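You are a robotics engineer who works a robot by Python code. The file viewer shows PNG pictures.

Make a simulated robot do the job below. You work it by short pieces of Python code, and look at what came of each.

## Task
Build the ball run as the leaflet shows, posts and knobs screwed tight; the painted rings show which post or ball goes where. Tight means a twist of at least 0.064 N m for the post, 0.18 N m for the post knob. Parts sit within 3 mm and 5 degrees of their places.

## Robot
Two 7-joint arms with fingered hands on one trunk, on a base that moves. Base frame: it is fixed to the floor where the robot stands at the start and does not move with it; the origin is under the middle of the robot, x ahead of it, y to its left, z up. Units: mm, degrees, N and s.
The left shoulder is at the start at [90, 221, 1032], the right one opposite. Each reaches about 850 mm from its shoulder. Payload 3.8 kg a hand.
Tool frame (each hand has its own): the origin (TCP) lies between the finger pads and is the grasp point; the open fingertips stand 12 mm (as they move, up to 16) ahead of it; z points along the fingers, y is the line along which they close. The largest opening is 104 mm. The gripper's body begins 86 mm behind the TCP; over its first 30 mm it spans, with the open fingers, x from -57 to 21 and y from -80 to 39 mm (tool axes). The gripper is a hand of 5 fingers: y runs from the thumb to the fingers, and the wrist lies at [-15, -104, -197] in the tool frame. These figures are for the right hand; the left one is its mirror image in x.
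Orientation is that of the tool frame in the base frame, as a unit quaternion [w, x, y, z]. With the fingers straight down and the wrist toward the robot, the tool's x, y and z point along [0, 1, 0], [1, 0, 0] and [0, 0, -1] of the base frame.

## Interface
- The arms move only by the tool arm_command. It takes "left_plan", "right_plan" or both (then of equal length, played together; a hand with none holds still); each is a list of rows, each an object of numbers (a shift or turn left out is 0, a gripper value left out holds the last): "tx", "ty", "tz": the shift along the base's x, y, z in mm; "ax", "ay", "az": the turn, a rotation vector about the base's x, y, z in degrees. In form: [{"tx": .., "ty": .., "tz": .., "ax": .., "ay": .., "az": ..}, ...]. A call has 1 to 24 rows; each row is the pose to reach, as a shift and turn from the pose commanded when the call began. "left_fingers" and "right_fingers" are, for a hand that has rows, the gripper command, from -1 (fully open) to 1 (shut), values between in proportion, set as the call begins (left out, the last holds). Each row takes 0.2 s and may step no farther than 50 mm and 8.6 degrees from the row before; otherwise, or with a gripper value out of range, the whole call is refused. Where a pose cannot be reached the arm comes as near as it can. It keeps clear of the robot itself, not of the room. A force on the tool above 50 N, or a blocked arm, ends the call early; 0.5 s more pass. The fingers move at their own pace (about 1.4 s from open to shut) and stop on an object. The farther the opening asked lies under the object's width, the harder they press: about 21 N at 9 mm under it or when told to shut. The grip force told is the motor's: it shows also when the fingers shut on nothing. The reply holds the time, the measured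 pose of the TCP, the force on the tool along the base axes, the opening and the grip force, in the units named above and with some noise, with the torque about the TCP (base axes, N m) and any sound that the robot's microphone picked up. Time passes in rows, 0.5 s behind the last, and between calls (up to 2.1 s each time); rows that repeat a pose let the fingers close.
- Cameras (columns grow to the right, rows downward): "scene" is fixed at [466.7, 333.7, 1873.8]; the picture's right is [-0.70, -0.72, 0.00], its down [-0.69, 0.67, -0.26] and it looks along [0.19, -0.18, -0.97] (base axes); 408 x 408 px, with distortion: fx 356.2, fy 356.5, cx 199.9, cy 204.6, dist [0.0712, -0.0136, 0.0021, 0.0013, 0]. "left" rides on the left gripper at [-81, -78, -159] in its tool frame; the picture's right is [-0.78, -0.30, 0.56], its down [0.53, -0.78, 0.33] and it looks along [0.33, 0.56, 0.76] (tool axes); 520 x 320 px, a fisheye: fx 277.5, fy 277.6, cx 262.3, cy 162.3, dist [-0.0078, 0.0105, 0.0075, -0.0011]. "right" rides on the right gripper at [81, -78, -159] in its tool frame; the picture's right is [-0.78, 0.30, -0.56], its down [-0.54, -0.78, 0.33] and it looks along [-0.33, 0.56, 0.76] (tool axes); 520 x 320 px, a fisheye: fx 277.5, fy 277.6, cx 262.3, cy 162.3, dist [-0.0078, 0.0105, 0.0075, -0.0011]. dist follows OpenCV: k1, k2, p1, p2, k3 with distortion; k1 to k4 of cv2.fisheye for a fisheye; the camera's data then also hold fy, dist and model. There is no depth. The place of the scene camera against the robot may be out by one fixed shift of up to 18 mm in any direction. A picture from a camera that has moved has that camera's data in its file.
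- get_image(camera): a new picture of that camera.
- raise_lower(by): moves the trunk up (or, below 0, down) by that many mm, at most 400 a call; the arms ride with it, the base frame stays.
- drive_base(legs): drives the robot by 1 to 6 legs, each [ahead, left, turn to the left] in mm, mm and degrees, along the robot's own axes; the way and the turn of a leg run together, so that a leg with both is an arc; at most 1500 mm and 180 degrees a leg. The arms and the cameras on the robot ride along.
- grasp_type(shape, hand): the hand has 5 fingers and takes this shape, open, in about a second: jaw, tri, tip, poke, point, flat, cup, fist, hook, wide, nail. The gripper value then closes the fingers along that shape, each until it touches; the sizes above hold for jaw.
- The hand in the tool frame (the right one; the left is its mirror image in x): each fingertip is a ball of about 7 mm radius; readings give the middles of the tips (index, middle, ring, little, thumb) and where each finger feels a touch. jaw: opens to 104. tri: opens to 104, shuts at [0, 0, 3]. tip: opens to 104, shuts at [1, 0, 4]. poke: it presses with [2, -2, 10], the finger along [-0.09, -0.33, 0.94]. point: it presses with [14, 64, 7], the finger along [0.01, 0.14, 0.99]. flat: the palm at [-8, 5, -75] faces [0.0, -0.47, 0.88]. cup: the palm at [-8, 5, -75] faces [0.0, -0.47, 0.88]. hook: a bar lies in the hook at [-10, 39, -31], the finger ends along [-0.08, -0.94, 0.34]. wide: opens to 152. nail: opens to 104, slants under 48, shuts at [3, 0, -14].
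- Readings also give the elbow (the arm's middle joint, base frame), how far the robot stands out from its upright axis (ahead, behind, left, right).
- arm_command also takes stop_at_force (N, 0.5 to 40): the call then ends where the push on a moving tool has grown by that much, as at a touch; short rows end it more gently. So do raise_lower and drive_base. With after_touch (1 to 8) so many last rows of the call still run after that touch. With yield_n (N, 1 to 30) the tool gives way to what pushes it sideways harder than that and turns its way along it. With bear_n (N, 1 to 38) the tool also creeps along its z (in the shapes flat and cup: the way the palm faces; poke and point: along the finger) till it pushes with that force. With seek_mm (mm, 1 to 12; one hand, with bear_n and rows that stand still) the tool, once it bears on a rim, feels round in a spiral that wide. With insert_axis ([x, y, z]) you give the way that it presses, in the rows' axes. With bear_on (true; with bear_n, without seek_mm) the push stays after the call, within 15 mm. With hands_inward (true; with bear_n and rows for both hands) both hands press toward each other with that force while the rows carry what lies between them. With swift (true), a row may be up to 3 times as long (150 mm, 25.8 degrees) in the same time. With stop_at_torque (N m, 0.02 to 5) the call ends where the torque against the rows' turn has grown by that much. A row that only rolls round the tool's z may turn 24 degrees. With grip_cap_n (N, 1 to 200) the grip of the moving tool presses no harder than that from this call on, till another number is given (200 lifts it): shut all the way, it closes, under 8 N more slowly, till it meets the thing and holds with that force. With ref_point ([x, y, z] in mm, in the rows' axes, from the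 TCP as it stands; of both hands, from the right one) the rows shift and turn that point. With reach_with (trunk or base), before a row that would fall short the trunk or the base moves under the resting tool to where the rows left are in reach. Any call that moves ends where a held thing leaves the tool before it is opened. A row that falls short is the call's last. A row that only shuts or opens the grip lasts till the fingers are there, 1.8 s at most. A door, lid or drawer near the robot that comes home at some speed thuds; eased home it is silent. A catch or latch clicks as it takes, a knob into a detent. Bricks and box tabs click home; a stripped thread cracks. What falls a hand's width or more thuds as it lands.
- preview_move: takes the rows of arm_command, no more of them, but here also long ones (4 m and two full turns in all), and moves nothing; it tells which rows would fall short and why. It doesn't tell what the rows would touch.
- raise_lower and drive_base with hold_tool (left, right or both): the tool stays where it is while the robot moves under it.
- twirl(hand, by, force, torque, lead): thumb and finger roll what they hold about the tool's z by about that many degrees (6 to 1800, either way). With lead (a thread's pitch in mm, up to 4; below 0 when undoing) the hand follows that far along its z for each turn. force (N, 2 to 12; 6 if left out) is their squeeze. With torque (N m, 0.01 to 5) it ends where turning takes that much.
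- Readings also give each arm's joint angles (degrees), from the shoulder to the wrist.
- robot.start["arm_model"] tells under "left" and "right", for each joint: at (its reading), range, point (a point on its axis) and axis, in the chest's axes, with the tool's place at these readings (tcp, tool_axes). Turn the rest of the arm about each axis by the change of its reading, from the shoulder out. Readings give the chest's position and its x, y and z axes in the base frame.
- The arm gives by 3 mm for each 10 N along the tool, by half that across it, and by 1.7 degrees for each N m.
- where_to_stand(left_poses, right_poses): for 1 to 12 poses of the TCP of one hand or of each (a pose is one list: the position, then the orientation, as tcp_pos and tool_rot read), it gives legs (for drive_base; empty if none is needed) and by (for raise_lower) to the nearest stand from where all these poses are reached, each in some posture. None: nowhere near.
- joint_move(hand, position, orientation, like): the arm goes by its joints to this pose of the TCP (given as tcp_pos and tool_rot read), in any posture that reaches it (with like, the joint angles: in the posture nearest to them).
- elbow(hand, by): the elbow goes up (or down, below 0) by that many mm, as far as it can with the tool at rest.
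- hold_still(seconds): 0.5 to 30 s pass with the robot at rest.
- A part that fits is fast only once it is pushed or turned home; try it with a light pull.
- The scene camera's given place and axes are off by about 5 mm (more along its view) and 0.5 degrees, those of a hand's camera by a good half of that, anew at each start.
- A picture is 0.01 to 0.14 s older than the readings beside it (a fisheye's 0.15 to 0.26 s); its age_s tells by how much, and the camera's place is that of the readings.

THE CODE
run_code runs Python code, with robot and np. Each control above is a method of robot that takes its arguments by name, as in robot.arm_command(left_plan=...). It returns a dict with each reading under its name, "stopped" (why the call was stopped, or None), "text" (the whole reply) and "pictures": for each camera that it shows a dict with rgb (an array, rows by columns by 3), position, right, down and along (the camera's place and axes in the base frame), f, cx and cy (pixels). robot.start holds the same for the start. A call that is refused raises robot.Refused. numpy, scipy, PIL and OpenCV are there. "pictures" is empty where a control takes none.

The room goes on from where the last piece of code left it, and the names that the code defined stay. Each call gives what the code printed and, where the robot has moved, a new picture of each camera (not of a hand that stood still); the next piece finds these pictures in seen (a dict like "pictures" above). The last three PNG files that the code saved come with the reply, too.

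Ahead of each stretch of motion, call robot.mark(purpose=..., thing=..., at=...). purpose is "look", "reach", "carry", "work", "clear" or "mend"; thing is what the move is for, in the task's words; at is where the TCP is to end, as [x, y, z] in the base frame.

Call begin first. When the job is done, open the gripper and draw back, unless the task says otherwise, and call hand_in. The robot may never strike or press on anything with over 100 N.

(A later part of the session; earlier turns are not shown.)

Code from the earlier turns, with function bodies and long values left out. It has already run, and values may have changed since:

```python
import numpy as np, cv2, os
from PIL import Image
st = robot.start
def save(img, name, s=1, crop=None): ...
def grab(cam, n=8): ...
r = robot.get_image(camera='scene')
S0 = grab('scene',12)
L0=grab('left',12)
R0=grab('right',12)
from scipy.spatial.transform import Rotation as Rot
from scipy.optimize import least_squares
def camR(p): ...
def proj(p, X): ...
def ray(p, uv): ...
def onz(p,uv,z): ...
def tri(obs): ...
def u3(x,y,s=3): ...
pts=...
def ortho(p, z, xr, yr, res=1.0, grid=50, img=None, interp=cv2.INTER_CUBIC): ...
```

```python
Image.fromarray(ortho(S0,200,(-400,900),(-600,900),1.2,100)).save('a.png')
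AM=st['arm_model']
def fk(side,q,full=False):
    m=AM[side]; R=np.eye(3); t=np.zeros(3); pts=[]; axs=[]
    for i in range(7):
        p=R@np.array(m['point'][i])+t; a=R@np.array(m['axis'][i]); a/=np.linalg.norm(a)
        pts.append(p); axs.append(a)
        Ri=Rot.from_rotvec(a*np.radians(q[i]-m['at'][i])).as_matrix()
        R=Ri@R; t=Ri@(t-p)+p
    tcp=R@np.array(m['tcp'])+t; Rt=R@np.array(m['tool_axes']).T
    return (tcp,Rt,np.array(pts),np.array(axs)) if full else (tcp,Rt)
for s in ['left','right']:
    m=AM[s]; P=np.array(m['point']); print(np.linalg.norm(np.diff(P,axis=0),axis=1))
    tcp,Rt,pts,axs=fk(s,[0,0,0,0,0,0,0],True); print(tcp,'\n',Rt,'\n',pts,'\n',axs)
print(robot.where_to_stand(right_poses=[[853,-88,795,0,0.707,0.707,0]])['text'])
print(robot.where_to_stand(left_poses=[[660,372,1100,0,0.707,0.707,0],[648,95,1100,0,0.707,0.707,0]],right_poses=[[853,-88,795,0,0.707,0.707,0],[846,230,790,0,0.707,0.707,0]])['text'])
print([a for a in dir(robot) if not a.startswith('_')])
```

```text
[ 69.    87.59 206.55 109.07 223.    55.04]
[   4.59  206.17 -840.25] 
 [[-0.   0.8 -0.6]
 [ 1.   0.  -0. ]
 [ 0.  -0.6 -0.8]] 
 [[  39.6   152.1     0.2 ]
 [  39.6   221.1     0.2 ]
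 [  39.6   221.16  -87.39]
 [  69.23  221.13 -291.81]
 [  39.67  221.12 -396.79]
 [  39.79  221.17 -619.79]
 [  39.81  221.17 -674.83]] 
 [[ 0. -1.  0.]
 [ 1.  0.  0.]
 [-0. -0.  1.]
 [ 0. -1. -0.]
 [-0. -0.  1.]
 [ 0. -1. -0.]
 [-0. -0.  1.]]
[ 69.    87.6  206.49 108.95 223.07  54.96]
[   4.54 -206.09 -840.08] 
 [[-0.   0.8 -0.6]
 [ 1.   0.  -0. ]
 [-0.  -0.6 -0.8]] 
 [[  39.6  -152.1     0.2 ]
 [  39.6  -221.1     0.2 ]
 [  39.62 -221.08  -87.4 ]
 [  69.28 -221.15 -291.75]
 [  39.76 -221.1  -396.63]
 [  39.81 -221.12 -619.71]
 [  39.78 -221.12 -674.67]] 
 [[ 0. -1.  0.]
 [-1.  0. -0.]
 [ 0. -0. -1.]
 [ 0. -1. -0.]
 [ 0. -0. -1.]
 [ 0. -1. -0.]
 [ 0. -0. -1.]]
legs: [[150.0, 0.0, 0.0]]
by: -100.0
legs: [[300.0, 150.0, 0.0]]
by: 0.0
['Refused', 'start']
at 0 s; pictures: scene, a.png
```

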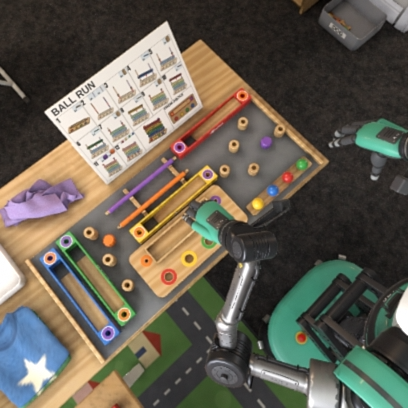

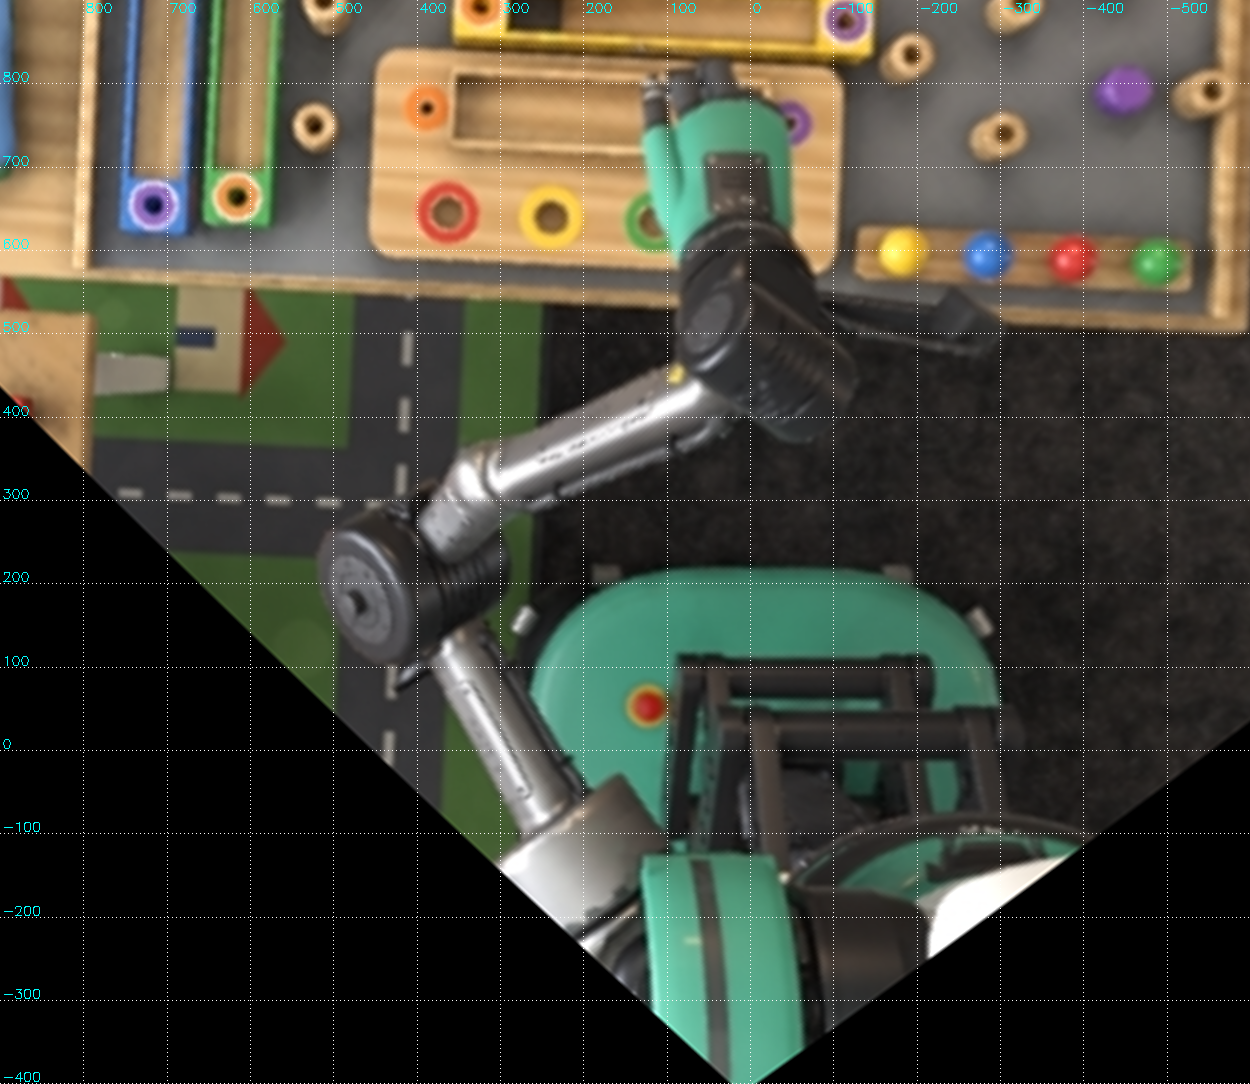

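```python
def Rz(a): return Rot.from_euler('z',a,degrees=True).as_matrix()
RD=np.array([[0,1,0],[1,0,0],[0,0,-1.]]).T
def Rtool(side,yaw=0,beta=0,gam=0):
    # beta: lean toward the little finger (index side goes up); gam: fingers swing ahead (about tool x)
    s=1 if side=='right' else -1
    return Rz(yaw)@RD@Rot.from_euler('y',s*beta,degrees=True).as_matrix()@Rot.from_euler('x',-gam,degrees=True).as_matrix()
print(Rtool('right',0,30).T, Rtool('left',0,30).T, Rtool('right',0,0,20).T)
def ik(side,pos,R,chest,q0,it=60,null=0.3):
    cp,cR=chest; p=cR.T@(np.array(pos)-cp); Rr=cR.T@R
    rg=np.array(AM[side]['range']); q=np.array(q0,float); mid=rg.mean(1); half=(rg[:,1]-rg[:,0])/2
    for i in range(it):
        t,Rt,pts,ax=fk(side,q,True)
        e=np.r_[p-t, 200*Rot.from_matrix(Rr@Rt.T).as_rotvec()]
        J=np.vstack([np.cross(ax,t-pts).T,200*ax.T])
        Ji=J.T@np.linalg.inv(J@J.T+25*np.eye(6))
        u=(q-mid)/half; g=-np.sign(u)*np.abs(u)**5*null*(i<it-8)
        dq=Ji@e+(np.eye(7)-Ji@J)@g
        n=np.abs(dq).max()
        if n>0.3: dq*=0.3/n
        q=np.clip(q+np.degrees(dq),rg[:,0],rg[:,1])
    t,Rt,pts,ax=fk(side,q,True)
    err=np.linalg.norm(p-t)+200*np.linalg.norm(Rot.from_matrix(Rr@Rt.T).as_rotvec())
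    return q,err,np.minimum(q-rg[:,0],rg[:,1]-q).min(),cR@pts[3]+cp
def chest_guess(dx,dy,dz,pitch=16.4):
    return np.array([52+dx,dy,1042+dz]),Rot.from_euler('y',pitch,degrees=True).as_matrix()
poses=[('right','post pick o',[788,230,785],(0,0)),('right','post pick p',[846,230,785],(0,0)),
('right','post ins o',[660,372,930],(-30,90)),('right','post ins p',[648,95,930],(-30,90)),
('right','post ins o0',[660,372,930],(0,90)),('right','post ins p0',[648,95,930],(0,90)),
('left','twirl o',[660,372,1045],(0,0)),('left','twirl p',[648,95,1045],(-40,0)),('right','twirl p',[648,95,1060],(0,0)),
('right','sp pick',[675,-225,790],(0,30)),('right','sp pick2',[775,-158,790],(0,30)),('right','sp top',[648,95,1090],(0,30)),('right','sp low',[648,95,815],(0,30)),('right','sp top o',[660,372,1090],(0,30)),
('left','sp pick',[846,435,790],(0,30)),('left','sp top',[660,372,1090],(0,30)),('left','sp low',[660,372,815],(0,30)),
('left','blue',[727,573,790],(-90,0)),('left','green',[733,508,790],(90,0)),('left','ramp top',[654,233,1090],(0,0)),('left','ramp low',[654,233,840],(0,0)),
('right','red',[853,-88,790],(0,0)),('right','red180',[654,233,1090],(180,0)),
('right','ball',[545,-185,795],(0,0)),('right','ball pl',[580,352,810],(90,0)),('right','ball pl',[571,118,810],(90,0))]
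qs={'left':st['left_joint angles'],'right':st['right_joint angles']}
for stand in [(200,190,0,16.4),(230,190,100,10),(230,190,100,16.4)]:
    ch=chest_guess(*stand); print(stand)
    for s,n,p,o in poses:
        q,e,m,el=ik(s,p,Rtool(s,*o),ch,qs[s]); print('  ',s,n,q.round(0),round(e,1),round(m),el.round(0))
```

```text
[[ 0.    0.87  0.5 ]
 [ 1.    0.    0.  ]
 [ 0.    0.5  -0.87]] [[ 0.    0.87 -0.5 ]
 [ 1.    0.    0.  ]
 [ 0.   -0.5  -0.87]] [[ 0.    1.    0.  ]
 [ 0.94  0.    0.34]
 [ 0.34  0.   -0.94]]
(200, 190, 0, 16.4)
   right post pick o [ 97.  18. -88.  94.  45. -81.  78.] 0.0 34 [573. -95. 987.]
   right post pick p [ 95.  13. -83.  79.  44. -77.  68.] 0.0 36 [576. -70. 977.]
   right post ins o [ 18.  -5. -57. 121. -49. -48. 126.] 0.0 18 [314.  21. 743.]
   right post ins p [ 57.  89. -73. 144. -40. -46. 172.] 212.7 0 [ 317. -323. 1012.]
   right post ins o0 [ 32.  10. -46. 122.  15. -34.  96.] 0.0 22 [389. -61. 756.]
   right post ins p0 [ 56.  89. -64. 136.  60.  16. 101.] 0.0 8 [ 320. -323. 1015.]
   left twirl o [130.  63. -74. 125.  87. -97.  61.] 0.0 18 [ 431.  658. 1103.]
   left twirl p [127.  20. -74. 104.  87. -82.  48.] 0.0 33 [ 554.  485. 1137.]
   right twirl p [138.  47. -79. 121.  90. -98.  74.] 0.0 17 [ 475. -224. 1152.]
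   right sp pick [ 92. 103. -91. 106. 125. -39.  -8.] 0.0 38 [ 253. -322. 1040.]
   right sp pick2 [ 59.  82. -51.  97. 105. -41.  12.] 0.0 47 [ 348. -317.  997.]
   right sp top [118.  62. -58. 126.  94. -82.  79.] 0.0 18 [ 443. -277. 1079.]
   right sp low [ 64.  73. -58. 142.  47. -55.  84.] 0.0 2 [ 381. -303.  968.]
   right sp top o [129.  10. -74.  98.  76. -82. 103.] 0.0 33 [ 556.  -53. 1152.]
   left sp pick [ 52.  49. -26.  91.  69. -61.  27.] 0.0 53 [429. 622. 882.]
   left sp top [105.  74. -46. 122. 100. -83.  63.] 0.0 22 [ 393.  685. 1050.]
   left sp low [  6.  66.   5. 138.  62. -58.  54.] 0.0 6 [299. 680. 913.]
   left blue [ 71.  67. -49.  76. 112. -91. -84.] 0.0 24 [413. 670. 969.]
   left green [ 114.   54. -106.  104.   68. -107.  138.] 0.0 8 [ 486.  629. 1047.]
   left ramp top [142.  35. -81. 111.  92. -98.  76.] 0.0 17 [ 495.  556. 1184.]
   left ramp low [112.  40. -94. 132.  56. -89.  93.] 0.0 12 [ 532.  576. 1053.]
   right red [ 83.  57. -66.  94.  56. -64.  38.] 0.0 50 [ 461. -262.  969.]
   right red180 [ 147.  -23. -135.   20.  164. -115.  172.] 308.5 0 [ 501.  102. 1185.]
   right ball [ 80. 131. -82. 144.  69. -35.  31.] 52.6 0 [ 140. -270. 1110.]
   right ball pl [ 89.  14. -79. 108.  76. -64.   1.] 0.0 36 [569. -76. 952.]
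   right ball pl [ 73.  61. -60. 134.  93. -66. -24.] 0.0 10 [ 435. -274.  953.]
(230, 190, 100, 10)
   right post pick o [ 72.  18. -84.  95.  27. -80.  79.] 0.0 35 [ 575.  -95. 1002.]
   right post pick p [ 73.  14. -81.  81.  29. -74.  71.] 0.0 37 [ 581.  -72. 1006.]
   right post ins o [ -7.  -4. -53. 114. -74. -28. 145.] 0.0 19 [254.  13. 853.]
   right post ins p [ 11.  76. -58. 142. -72. -49. 172.] 133.6 0 [ 338. -308. 1039.]
   right post ins o0 [ 14.  14. -50. 116.  10. -17.  93.] 0.0 28 [360. -82. 849.]
   right post ins p0 [ 38.  83. -72. 129.  57.  28.  88.] 0.0 15 [ 359. -317. 1083.]
   left twirl o [107.  73. -73. 142.  76. -90.  68.] 0.0 2 [ 433.  681. 1159.]
   left twirl p [113.  23. -82. 119.  75. -76.  60.] 0.0 25 [ 592.  500. 1202.]
   right twirl p [125.  53. -87. 139.  81. -91.  86.] 0.0 5 [ 502. -245. 1223.]
   right sp pick [  86.  100. -109.  103.  140.  -26.  -31.] 0.0 24 [ 294. -323. 1132.]
   right sp pick2 [ 39.  81. -53.  96. 111. -27.   1.] 0.0 48 [ 371. -315. 1083.]
   right sp top [ 94.  73. -55. 144.  84. -72.  84.] 0.0 0 [ 429. -304. 1141.]
   right sp low [ 38.  72. -62. 139.  22. -46.  91.] 0.0 5 [ 387. -300. 1039.]
   right sp top o [114.  12. -80. 113.  64. -80. 115.] 0.0 31 [ 603.  -63. 1212.]
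   left sp pick [ 30.  46. -22.  91.  66. -51.  21.] 0.0 53 [419. 614. 947.]
   left sp top [ 20.  82.  18. 139.  93. -70.  62.] 0.0 5 [ 354.  702. 1111.]
   left sp low [-17.  53.   3. 136.  48. -49.  43.] 0.0 8 [269. 645. 966.]
   left blue [ 41.  64. -34.  78. 106. -84. -91.] 0.0 31 [ 415.  667. 1026.]
   left green [  78.   56.  -88.  105.   51. -107.  141.] 0.0 8 [ 497.  635. 1066.]
   left ramp top [131.  40. -88. 130.  86. -92.  90.] 0.0 14 [ 528.  576. 1262.]
   left ramp low [ 73.  40. -87. 134.  28. -95.  90.] 0.0 10 [ 538.  577. 1028.]
   right red [ 63.  59. -67.  96.  45. -54.  45.] 0.0 48 [ 467. -266. 1038.]
   right red180 [ 149.  -18. -147.   58.  164. -115.  172.] 243.9 0 [ 520.   74. 1324.]
   right ball [ 54. 122. -93. 144.  11. -22.  78.] 0.0 0 [ 230. -295. 1227.]
   right ball pl [ 67.  15. -83. 108.  59. -61.  -1.] 0.0 36 [565. -79. 979.]
   right ball pl [ 51.  63. -66. 134.  77. -56. -28.] 0.0 10 [ 434. -278. 1023.]
(230, 190, 100, 16.4)
   right post pick o [ 78.  18. -84.  95.  27. -81.  79.] 0.0 34 [ 575.  -95. 1000.]
   right post pick p [ 79.  14. -80.  81.  29. -74.  71.] 0.0 37 [ 581.  -72. 1003.]
   right post ins o [ -1.  -5. -52. 114. -73. -27. 143.] 0.0 18 [251.  17. 850.]
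   right post ins p [ 12.  75. -52. 142. -72. -47. 172.] 128.7 0 [ 331. -307. 1033.]
   right post ins o0 [ 20.  14. -49. 116.  11. -17.  92.] 0.0 28 [359. -80. 844.]
   right post ins p0 [ 38.  83. -65. 130.  56.  27.  89.] 0.0 14 [ 355. -318. 1077.]
   left twirl o [113.  72. -71. 142.  77. -91.  68.] 0.0 2 [ 434.  680. 1154.]
   left twirl p [118.  23. -80. 119.  75. -77.  59.] 0.0 25 [ 593.  499. 1193.]
   right twirl p [129.  52. -84. 138.  81. -93.  85.] 0.0 6 [ 505. -244. 1213.]
   right sp pick [  92.  101. -108.  103.  140.  -27.  -30.] 0.0 24 [ 292. -323. 1128.]
   right sp pick2 [ 45.  81. -51.  96. 110. -28.   2.] 0.0 48 [ 369. -316. 1078.]
   right sp top [ 99.  73. -54. 143.  84. -73.  83.] 0.0 1 [ 431. -303. 1135.]
   right sp low [ 43.  72. -61. 140.  23. -46.  90.] 0.0 4 [ 386. -300. 1034.]
   right sp top o [119.  12. -79. 113.  64. -81. 114.] 0.0 31 [ 603.  -61. 1202.]
   left sp pick [ 37.  46. -21.  91.  66. -52.  21.] 0.0 53 [419. 613. 942.]
   left sp top [ 30.  83.  16. 139.  94. -70.  62.] 0.0 5 [ 354.  702. 1112.]
   left sp low [-10.  54.   3. 136.  49. -49.  44.] 0.0 8 [271. 649. 966.]
   left blue [ 48.  64. -35.  78. 106. -84. -90.] 0.0 31 [ 415.  667. 1024.]
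   left green [  86.   56.  -89.  106.   51. -107.  141.] 0.0 8 [ 497.  635. 1064.]
   left ramp top [135.  40. -85. 129.  85. -94.  89.] 0.0 15 [ 532.  575. 1251.]
   left ramp low [ 81.  40. -87. 134.  29. -95.  90.] 0.0 10 [ 539.  577. 1027.]
   right red [ 69.  59. -65.  97.  45. -55.  44.] 0.0 47 [ 466. -266. 1033.]
   right red180 [ 155.  -18. -147.   58.  164. -115.  172.] 244.1 0 [ 519.   73. 1320.]
   right ball [ 60. 123. -92. 144.  13. -22.  77.] 1.5 0 [ 229. -293. 1227.]
   right ball pl [ 73.  15. -82. 109.  60. -61.  -1.] 0.0 35 [565. -79. 976.]
   right ball pl [ 57.  63. -65. 134.  78. -57. -28.] 0.0 10 [ 433. -278. 1019.]
at 0 s; pictures: none, as the robot has not moved
```

```python
from scipy.spatial.transform import Slerp
def track(side,wps,chest,q0,n=6,verbose=False):
    q=q0; out=[]
    for (p,o) in wps:
        R=Rtool(side,*o) if len(np.shape(o))==1 else o
        q,e,m,el=ik(side,p,R,chest,q,it=40); out.append((q,e,m,el))
        if verbose: print('   ',side,np.round(p),o if len(np.shape(o))==1 else '',q.round(0),round(e,1),round(m),el.round(0))
    return out
seedR=[80,45,-65,105,60,-70,50]
for stand in [(140,190,0,16.4),(140,190,100,12),(200,190,150,10)]:
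    ch=chest_guess(*stand); print(stand)
    for beta in (0,30):
        track('right',[([853,-88,790],(0,0))]+[([853-200*t,-88+321*t,1090],(180*t,beta*t)) for t in (0.25,.5,.75,1)],ch,seedR,verbose=True)
P2=[x for x in poses if x[1] not in('red180','post ins p','post ins o')]
import itertools,time
t0=time.time()
for dx,dy,dz in itertools.product([100,140,170],[150,200],[0,60]):
    ch=chest_guess(dx,dy,dz,16.4-dz*0.06); res=[]
    for s,n,p,o in P2:
        q,e,m,el=ik(s,p,Rtool(s,*o),ch,seedR,it=30); res.append((round(m if e<2 else -e),s[0]+' '+n))
    print((dx,dy,dz),sorted(res)[:6])
print(time.time()-t0)
```

```text
(140, 190, 0, 16.4)
    right [853 -88 790] (0, 0) [ 85.  46. -64.  76.  56. -63.  29.] 0.0 52 [ 442. -221.  962.]
    right [ 803.   -8. 1090.] (45.0, 0.0) [121.  34. -65.  57.  94. -89. -18.] 0.0 26 [ 476. -172. 1107.]
    right [ 753.   72. 1090.] (90.0, 0.0) [ 122.   22.  -66.   45.  113. -103.  -53.] 0.0 12 [ 497. -115. 1120.]
    right [ 703.  153. 1090.] (135.0, 0.0) [ 130.   -8.  -69.    6.  118. -115.  -97.] 89.8 0 [ 487.   37. 1156.]
    right [ 653  233 1090] (180, 0) [ 134.  -21.  -74.    6.  121. -115. -128.] 180.1 0 [ 460.   99. 1159.]
    right [853 -88 790] (0, 0) [ 85.  46. -64.  76.  56. -63.  29.] 0.0 52 [ 442. -221.  962.]
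    right [ 803.   -8. 1090.] (45.0, 7.5) [121.  31. -63.  48.  98. -92. -19.] 0.0 23 [ 483. -158. 1109.]
    right [ 753.   72. 1090.] (90.0, 15.0) [ 124.    9.  -57.   20.  104. -115.  -55.] 18.1 0 [ 504.  -53. 1135.]
    right [ 703.  153. 1090.] (135.0, 22.5) [ 125.   -3.  -60.   20.  107. -115.  -77.] 133.7 0 [ 500.   11. 1138.]
    right [ 653  233 1090] (180, 30) [ 132.  -15.  -71.   20.  103. -115. -111.] 238.1 0 [ 474.   71. 1158.]
(140, 190, 100, 12)
    right [853 -88 790] (0, 0) [ 71.  42. -65.  70.  50. -52.  30.] 0.0 63 [ 439. -207. 1025.]
    right [ 803.   -8. 1090.] (45.0, 0.0) [102.  42. -63.  73.  92. -80. -15.] 0.0 35 [ 465. -208. 1148.]
    right [ 753.   72. 1090.] (90.0, 0.0) [105.  31. -65.  63. 111. -93. -52.] 0.0 22 [ 493. -160. 1158.]
    right [ 703.  153. 1090.] (135.0, 0.0) [ 111.   13.  -75.   48.  124. -110.  -86.] 0.0 5 [ 517.  -69. 1186.]
    right [ 653  233 1090] (180, 0) [ 119.  -15.  -92.   23.  132. -115. -128.] 105.9 0 [ 494.   71. 1215.]
    right [853 -88 790] (0, 0) [ 71.  42. -65.  70.  50. -52.  30.] 0.0 63 [ 439. -207. 1025.]
    right [ 803.   -8. 1090.] (45.0, 7.5) [102.  40. -61.  66.  96. -83. -17.] 0.0 32 [ 471. -199. 1147.]
    right [ 753.   72. 1090.] (90.0, 15.0) [ 108.   19.  -67.   38.  115. -106.  -54.] 0.0 9 [ 513. -100. 1175.]
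    right [ 703.  153. 1090.] (135.0, 22.5) [ 115.  -13.  -76.    4.  114. -115.  -92.] 118.0 0 [ 500.   61. 1205.]
    right [ 653  233 1090] (180, 30) [ 120.  -23.  -90.    4.  109. -115. -126.] 231.3 0 [ 475.  110. 1214.]
(200, 190, 150, 10)
    right [853 -88 790] (0, 0) [ 60.  50. -66.  83.  43. -48.  41.] 0.0 61 [ 458. -239. 1062.]
    right [ 803.   -8. 1090.] (45.0, 0.0) [ 91.  55. -61.  95.  91. -75.  -7.] 0.0 40 [ 479. -256. 1170.]
    right [ 753.   72. 1090.] (90.0, 0.0) [ 93.  44. -63.  88. 111. -85. -44.] 0.0 30 [ 520. -214. 1171.]
    right [ 703.  153. 1090.] (135.0, 0.0) [ 101.   26.  -74.   77.  124. -100.  -76.] 0.0 15 [ 565. -136. 1197.]
    right [ 653  233 1090] (180, 0) [ 110.    4.  -86.   66.  132. -113. -108.] 0.0 2 [ 580.  -25. 1237.]
    right [853 -88 790] (0, 0) [ 60.  50. -66.  83.  43. -48.  41.] 0.0 61 [ 458. -239. 1062.]
    right [ 803.   -8. 1090.] (45.0, 7.5) [ 89.  53. -59.  89.  97. -77.  -9.] 0.0 38 [ 485. -251. 1165.]
    right [ 753.   72. 1090.] (90.0, 15.0) [ 96.  36. -67.  72. 118. -95. -43.] 0.0 20 [ 543. -182. 1178.]
    right [ 703.  153. 1090.] (135.0, 22.5) [ 106.   11.  -86.   53.  132. -115.  -72.] 4.0 0 [ 581.  -56. 1219.]
    right [ 653  233 1090] (180, 30) [ 118.  -22. -113.   35.  142. -115. -111.] 117.8 0 [ 543.  101. 1256.]
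(100, 150, 0) [(-11, 'l blue'), (1, 'r post pick p'), (7, 'r ball'), (10, 'l green'), (20, 'l ramp top'), (20, 'r sp top o')]
(100, 150, 60) [(-34, 'r post pick p'), (-23, 'l blue'), (10, 'r ball'), (13, 'l green'), (21, 'r post pick o'), (23, 'r sp top o')]
(100, 200, 0) [(8, 'l green'), (12, 'r ball'), (17, 'l blue'), (20, 'l ramp top'), (21, 'r post pick p'), (21, 'r twirl p')]
(100, 200, 60) [(10, 'l green'), (15, 'r ball'), (18, 'r post pick p'), (21, 'l blue'), (24, 'l ramp top'), (25, 'r twirl p')]
(140, 150, 0) [(0, 'r ball'), (8, 'l green'), (15, 'r sp low'), (16, 'l blue'), (18, 'l ramp top'), (18, 'r post ins p0')]
(140, 150, 60) [(3, 'r ball'), (11, 'l green'), (17, 'r post pick p'), (18, 'r sp low'), (20, 'l blue'), (20, 'l ramp low')]
(140, 200, 0) [(6, 'r ball'), (7, 'l green'), (14, 'r sp low'), (18, 'l sp low'), (19, 'l ramp top'), (19, 'r twirl p')]
(140, 200, 60) [(9, 'l green'), (9, 'r ball'), (18, 'r sp low'), (21, 'l sp low'), (21, 'r sp top'), (23, 'l ramp top')]
(170, 150, 0) [(-64, 'r ball'), (6, 'l green'), (9, 'r sp low'), (12, 'r post ins p0'), (13, 'l ramp low'), (15, 'l sp low')]
(170, 150, 60) [(-18, 'r ball'), (9, 'l green'), (12, 'r sp low'), (14, 'l ramp low'), (17, 'l twirl o'), (17, 'r sp top')]
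(170, 200, 0) [(1, 'r ball'), (6, 'l green'), (8, 'r sp low'), (12, 'l sp low'), (14, 'r post ins p0'), (16, 'r ball pl')]
(170, 200, 60) [(5, 'r ball'), (7, 'l green'), (11, 'r sp low'), (15, 'l sp low'), (16, 'r sp top'), (17, 'l twirl o')]
10.500343561172485
at 0 s; pictures: none, as the robot has not moved
```

```python
robot.mark(purpose="reach", thing="orange post", at=[788,230,790])
r=robot.drive_base(legs=[[140,200,0]]); print(r['stopped'])
r=robot.raise_lower(by=60); print(r['text'])
last=r
S1=grab('scene',6); L1=grab('left',6); R1=grab('right',6)
save(L1['rgb'],'a.png',3); save(R1['rgb'],'b.png',3)
```

```text
None
clock: 3.6
left_tcp_pos: [704.6, 393.1, 1095.2]
left_tool_rot: [0.0, 0.706, 0.708, 0.002]
left_force: [0.1, 0.1, -1.0]
left_moment: [0.01, -0.02, -0.01]
left_finger_gap: 103.7
left_grip_force: 0.1
left_shape: jaw
left_fingertips: [[-6.0, 58.1, 3.0], [10.5, 59.4, 4.0], [28.3, 59.7, 0.1], [42.0, 57.3, -19.3], [0.5, -59.3, 1.1]]
left_joint angles: [79.4, 29.5, -25.9, 100.2, 41.9, -114.2, 30.7]
left_elbow: [453.1, 555.7, 1032.1]
right_tcp_pos: [586.9, 67.4, 1151.6]
right_tool_rot: [0.001, 0.706, 0.708, -0.003]
right_force: [0.7, -0.5, -0.2]
right_moment: [0.01, 0.0, 0.0]
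right_finger_gap: 103.8
right_grip_force: 0.0
right_shape: jaw
right_fingertips: [[5.2, 57.7, 3.2], [-11.0, 58.6, 3.7], [-27.8, 58.5, -0.1], [-42.7, 57.1, -19.0], [-0.4, -58.7, 2.2]]
right_joint angles: [107.7, 40.5, -51.2, 114.7, 75.4, -115.5, 62.8]
right_elbow: [439.7, -187.9, 1145.6]
trunk travel left (down, up): [-185.0, 271.0]
robot x, y, heading: [140.6, 200.1, 0.5]
stands out: [644.0, 388.0, 422.0, 478.0]
chest position: [160.8, 191.0, 1109.6]
chest axes: [[0.9819, 0.0059, -0.1891], [-0.0044, 1.0, 0.0083], [0.1892, -0.0073, 0.9819]]
at 4 s; pictures: scene, right, left, a.png, b.png
```

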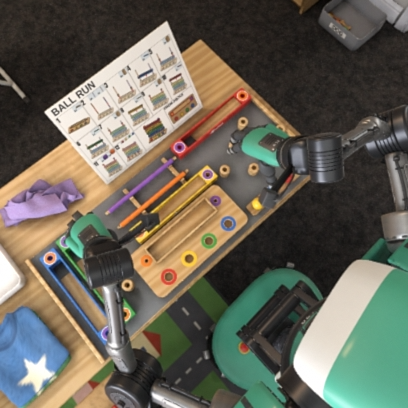

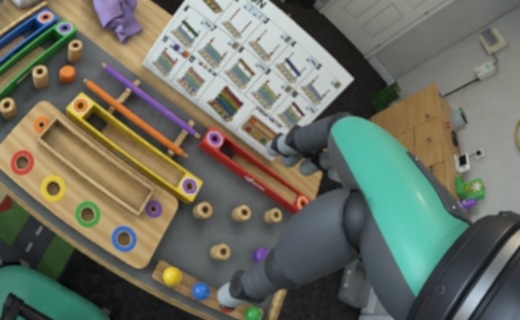

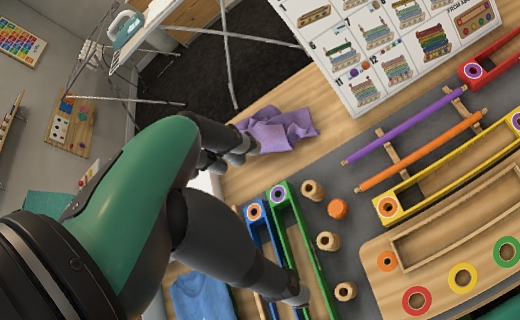

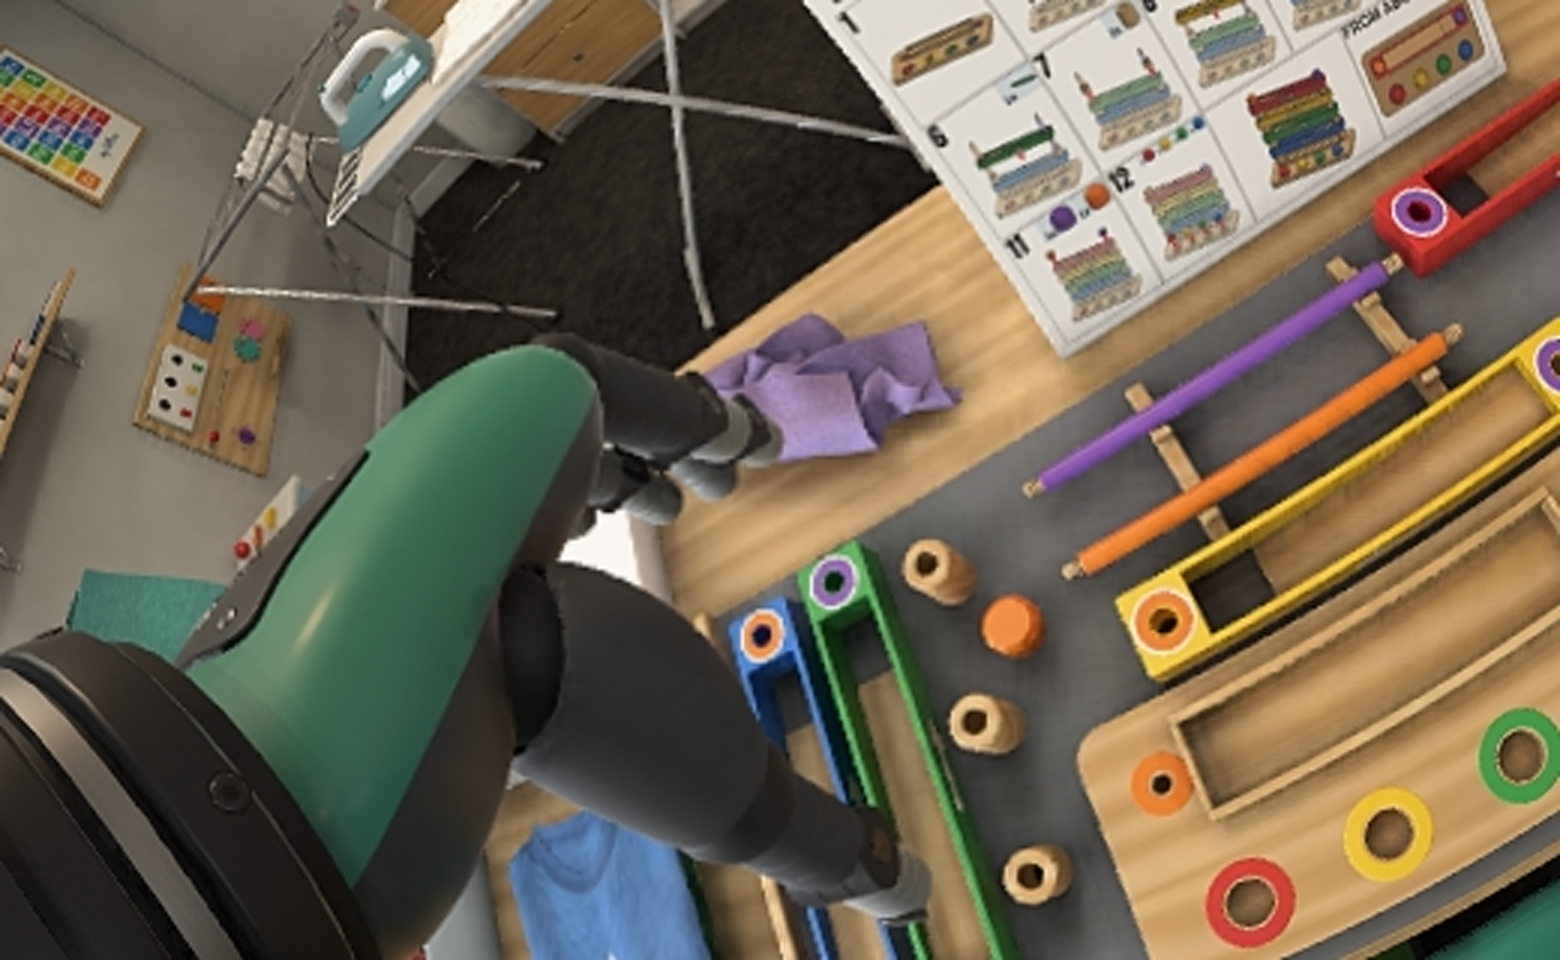

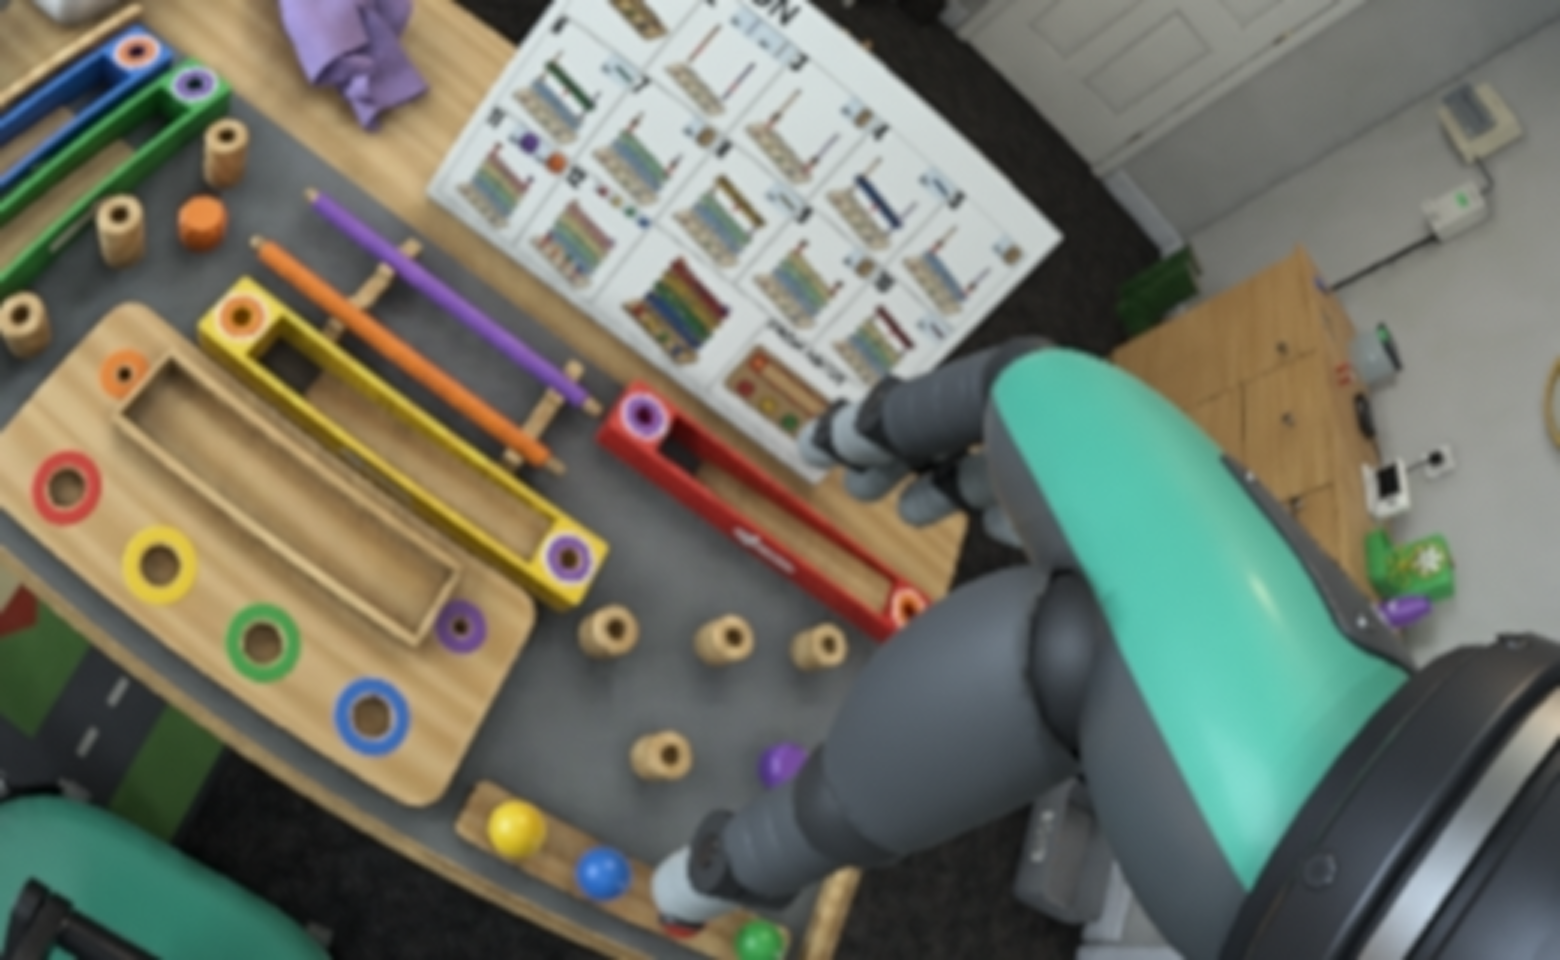

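```python
from scipy.ndimage import map_coordinates, gaussian_filter1d
def sample(p,X):
    uv=proj(p,X.reshape(-1,3)); im=p.get('f32'); 
    if im is None: im=p['rgb'].astype(np.float32)
    o=np.stack([map_coordinates(im[...,c],[uv[:,1],uv[:,0]],order=3,mode='constant',cval=np.nan,prefilter=True) for c in range(3)],-1)
    return o.reshape(X.shape[:-1]+(3,))
def fitcirc(p,C,r,d=3.0,mode='chroma',n=48,iters=3,amask=None,Rm=np.eye(3),fixr=False):
    C=np.array(C,float); ang=np.arange(n)*2*np.pi/n
    if amask is not None: ang=ang[amask(np.degrees(ang))]
    dirs=np.c_[np.cos(ang),np.sin(ang),0*ang]@Rm.T; r0=r
    for it in range(iters):
        rs=np.arange(r-d,r+d+1e-6,0.1)
        X=C+dirs[:,None,:]*rs[None,:,None]; s=sample(p,X)
        if mode=='chroma':
            f=s; inner=np.nanmedian(f[:,:5].reshape(-1,3),0); outer=np.nanmedian(f[:,-5:].reshape(-1,3),0)
            v=outer-inner; g=np.gradient(f@v,axis=1)
        elif mode=='dark': g=np.gradient(s.sum(-1),axis=1)
        elif mode=='bright': g=-np.gradient(s.sum(-1),axis=1)
        elif mode=='white': g=-np.gradient(s.min(-1),axis=1)
        elif callable(mode): g=np.gradient(mode(s),axis=1)
        ok=np.isfinite(g).all(1); g=gaussian_filter1d(np.nan_to_num(g),3,axis=1)
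        k=g.argmax(1); st_=g.max(1); ok&=(k>0)&(k<len(rs)-1)&(st_>0.3*np.percentile(st_,75))
        if ok.sum()<len(ang)*0.4: return None
        a=ang[ok]; rr=rs[k[ok]]; e=np.c_[np.cos(a),np.sin(a)]*rr[:,None]
        sol=least_squares(lambda x:np.hypot(*(e-x[:2]).T)-(r0 if fixr else x[2]),[0,0,r],loss='cauchy',f_scale=0.3)
        C=C+Rm@np.r_[sol.x[:2],0]; r=r0 if fixr else sol.x[2]; res=np.median(np.abs(sol.fun))
    return dict(C=C,r=r,res=res,n=int(ok.sum()),uv=proj(p,C)[0])
def patch(p,C,half=30,res=0.25,fit=None):
    o=ortho(p,C[2],(C[0]-half,C[0]+half),(C[1]-half,C[1]+half),res,0)[:int(2*half/res),:int(2*half/res)].copy()
    if fit is not None:
        c=((C[1]+half-fit['C'][1])/res,(C[0]+half-fit['C'][0])/res)
        for a in np.arange(0,360,15): cv2.circle(o,(int(round(c[0]+fit['r']/res*np.cos(np.radians(a)))),int(round(c[1]+fit['r']/res*np.sin(np.radians(a))))),1,(0,255,255),-1)
        cv2.circle(o,(int(round(c[0])),int(round(c[1]))),1,(0,255,255),-1)
    return o
def sheet(ims,cols,name):
    h,w=ims[0].shape[:2]; ims=list(ims)+[np.zeros_like(ims[0])]*((-len(ims))%cols)
    Image.fromarray(np.vstack([np.hstack(ims[i:i+cols]) for i in range(0,len(ims),cols)])).save(name)
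F={'bo':([660,372,793],17,'chroma'),'bp':([649,94,793],17,'chroma'),'br':([581,354,793],23,'chroma'),'by':([578,275,793],23,'chroma'),'bg':([575,196,793],23,'chroma'),'bb':([572,118,793],23,'chroma'),
'yo':([739,331,803],18.5,'white'),'yp':([727,53,803],18.5,'white'),'rp':([857,54,803],18.5,'white'),'ro':([845,-226,803],18.5,'white'),
'gp':([872,501,803],18.5,'white'),'go':([592,514,803],18.5,'white'),'uo':([866,566,803],18.5,'white'),'up':([586,579,803],18.5,'white')}
V={'S0':S0,'S1':S1,'L0':L0,'L1':L1,'R0':R0,'R1':R1}
ims=[]
for vn,p in V.items():
    for k,(C,r,m) in F.items():
        ims.append(patch(p,C,28,0.5))
sheet(ims,len(F),'a.png')
```

```text
at 4 s; pictures: a.png
```

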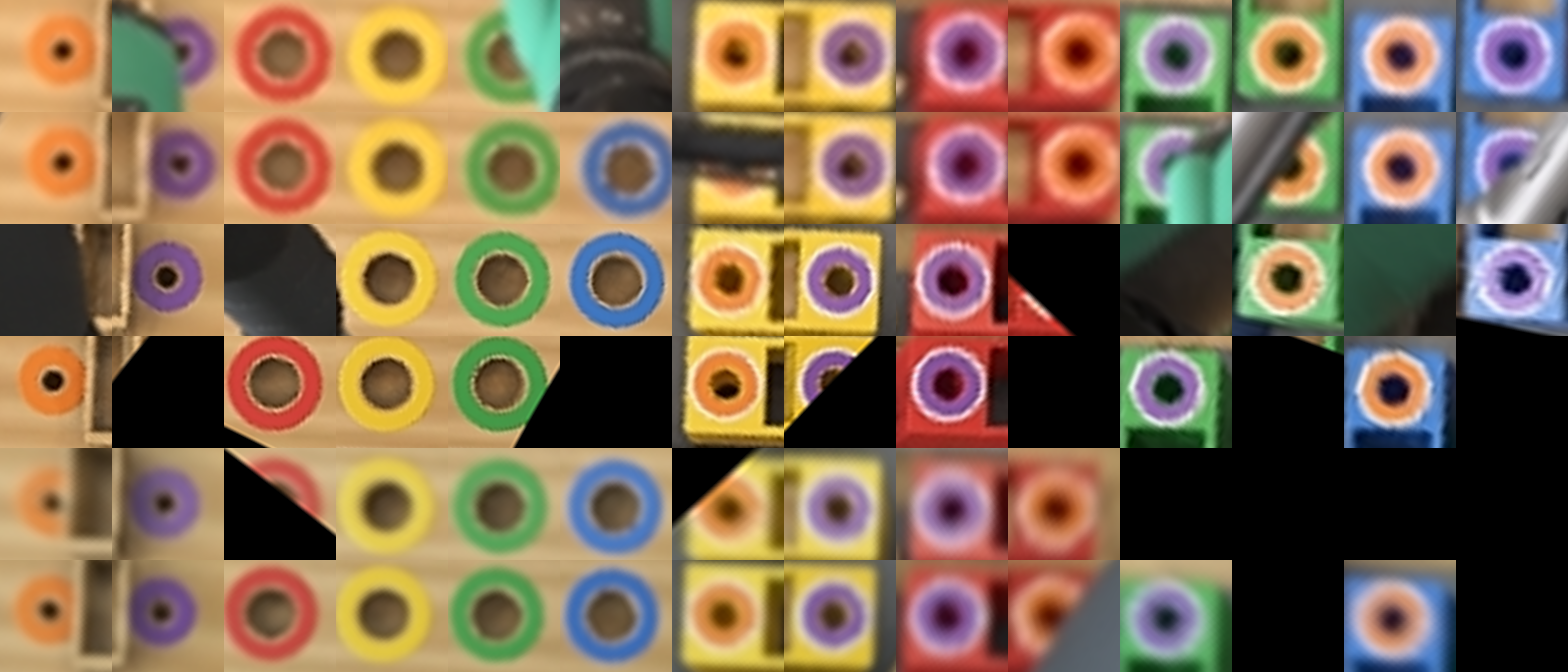

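```python
ridge=lambda s: np.cumsum(s.min(-1)-np.nanmin(s.min(-1),axis=1,keepdims=True),axis=1)
def chromaf(s): return s/ (s.sum(-1,keepdims=True)+1e-6)
def fitring(p,C,r,m,d0=6):
    if m=='white': m=ridge; r=17.3
    else:
        m=None
    def mode(s):
        f=chromaf(s); inner=np.nanmedian(f[:,:8].reshape(-1,3),0); outer=np.nanmedian(f[:,-8:].reshape(-1,3),0)
        return f@(outer-inner)*1000
    if m is None: m=mode
    f=fitcirc(p,C,r,d0,m,iters=2,fixr=True)
    if f is None: return None
    return fitcirc(p,f['C'],r,3,m,iters=2)
use={'S0':'bo br by yo yp rp ro gp go uo up','S1':'bp bg bb','L0':'bp by bg bb yo yp rp go up','L1':'bo br by bg yo rp gp uo','R0':'bp by bg bb yp rp ro','R1':'bo bp br by bg bb yo yp rp gp uo'}
OBS=[]; ims=[]
for vn,p in V.items():
    for k in use[vn].split():
        C,r,m=F[k]; f=fitring(p,C,r,m)
        if f is None: print(vn,k,'fail'); continue
        ims.append(patch(p,C,28,0.4,f)); OBS.append((vn,k,f['uv'])); print(vn,k,f['C'],round(f['r'],2),round(f['res'],2),f['n'])
sheet(ims,11,'a.png')
```

```text
S0 bo [663.13 368.61 793.  ] 16.58 0.16 48
S0 br [581.82 352.59 793.  ] 22.5 0.19 48
S0 by [579.72 269.93 793.  ] 24.42 0.64 45
S0 yo [740.85 327.16 803.  ] 18.05 0.28 48
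S0 yp [728.34  46.48 803.  ] 17.23 0.16 48
S0 rp [858.93  46.72 803.  ] 17.2 0.15 48
S0 ro [ 847.02 -233.84  803.  ] 16.99 0.18 48
S0 gp [872.77 500.87 803.  ] 17.23 0.19 48
S0 go [592.88 514.17 803.  ] 17.24 0.19 48
S0 uo [866.13 565.33 803.  ] 17.23 0.17 48
S0 up [586.77 578.29 803.  ] 17.21 0.11 48
S1 bp [650.84  88.08 793.  ] 15.72 0.12 46
S1 bg [574.97 191.84 793.  ] 22.28 0.1 48
S1 bb [571.47 111.32 793.  ] 22.21 0.1 48
L0 bp [650.8   94.75 793.  ] 16.65 0.11 48
L0 by [578.93 275.37 793.  ] 23.61 0.39 44
L0 bg [575.45 197.11 793.  ] 22.91 0.1 48
L0 bb [571.95 117.81 793.  ] 22.99 0.1 48
L0 yo [739.29 330.73 803.  ] 17.51 0.19 48
L0 yp [726.9  53.5 803. ] 17.04 0.1 48
L0 rp [856.83  53.51 803.  ] 17.28 0.13 48
L0 go [592.93 514.82 803.  ] 17.31 0.2 47
L0 up [586.65 577.73 803.  ] 17.04 0.2 45
L1 bo [665.91 373.43 793.  ] 16.99 0.17 48
L1 br [585.58 356.83 793.  ] 23.25 0.11 48
L1 by [582.29 276.39 793.  ] 23.38 0.26 47
L1 bg [579.13 198.22 793.  ] 22.96 0.09 39
L1 yo [743.12 332.5  803.  ] 17.45 0.11 48
L1 rp [861.1   55.81 803.  ] 17.19 0.18 48
L1 gp [873.8  505.53 803.  ] 17.05 0.2 48
L1 uo [867.39 569.22 803.  ] 17.35 0.17 48
R0 bp [649.66  96.29 793.  ] 16.79 0.19 48
R0 by [577.82 276.34 793.  ] 23.72 0.3 48
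R0 bg [574.07 198.15 793.  ] 22.26 0.09 48
R0 bb [570.66 118.63 793.  ] 22.55 0.1 48
R0 yp [724.94  53.78 803.  ] 16.36 0.19 48
R0 rp [854.53  54.4  803.  ] 16.92 0.19 48
R0 ro [ 842.5  -222.11  803.  ] 16.72 0.26 48
R1 bo [663.21 375.35 793.  ] 16.5 0.1 38
R1 bp [651.2   97.43 793.  ] 16.07 0.15 48
R1 br [582.49 358.78 793.  ] 22.45 0.1 48
R1 by [579.61 278.26 793.  ] 23.52 0.2 48
R1 bg [575.83 199.78 793.  ] 22.19 0.09 48
R1 bb [572.35 120.33 793.  ] 22.35 0.1 48
R1 yo [739.78 333.51 803.  ] 17.5 0.11 48
R1 yp [727.47  56.5  803.  ] 16.47 0.1 48
R1 rp [856.86  56.44 803.  ] 16.71 0.18 48
R1 gp [871.1  506.23 803.  ] 16.45 0.2 48
R1 uo [864.63 570.07 803.  ] 16.71 0.12 48
at 4 s; pictures: a.png
```

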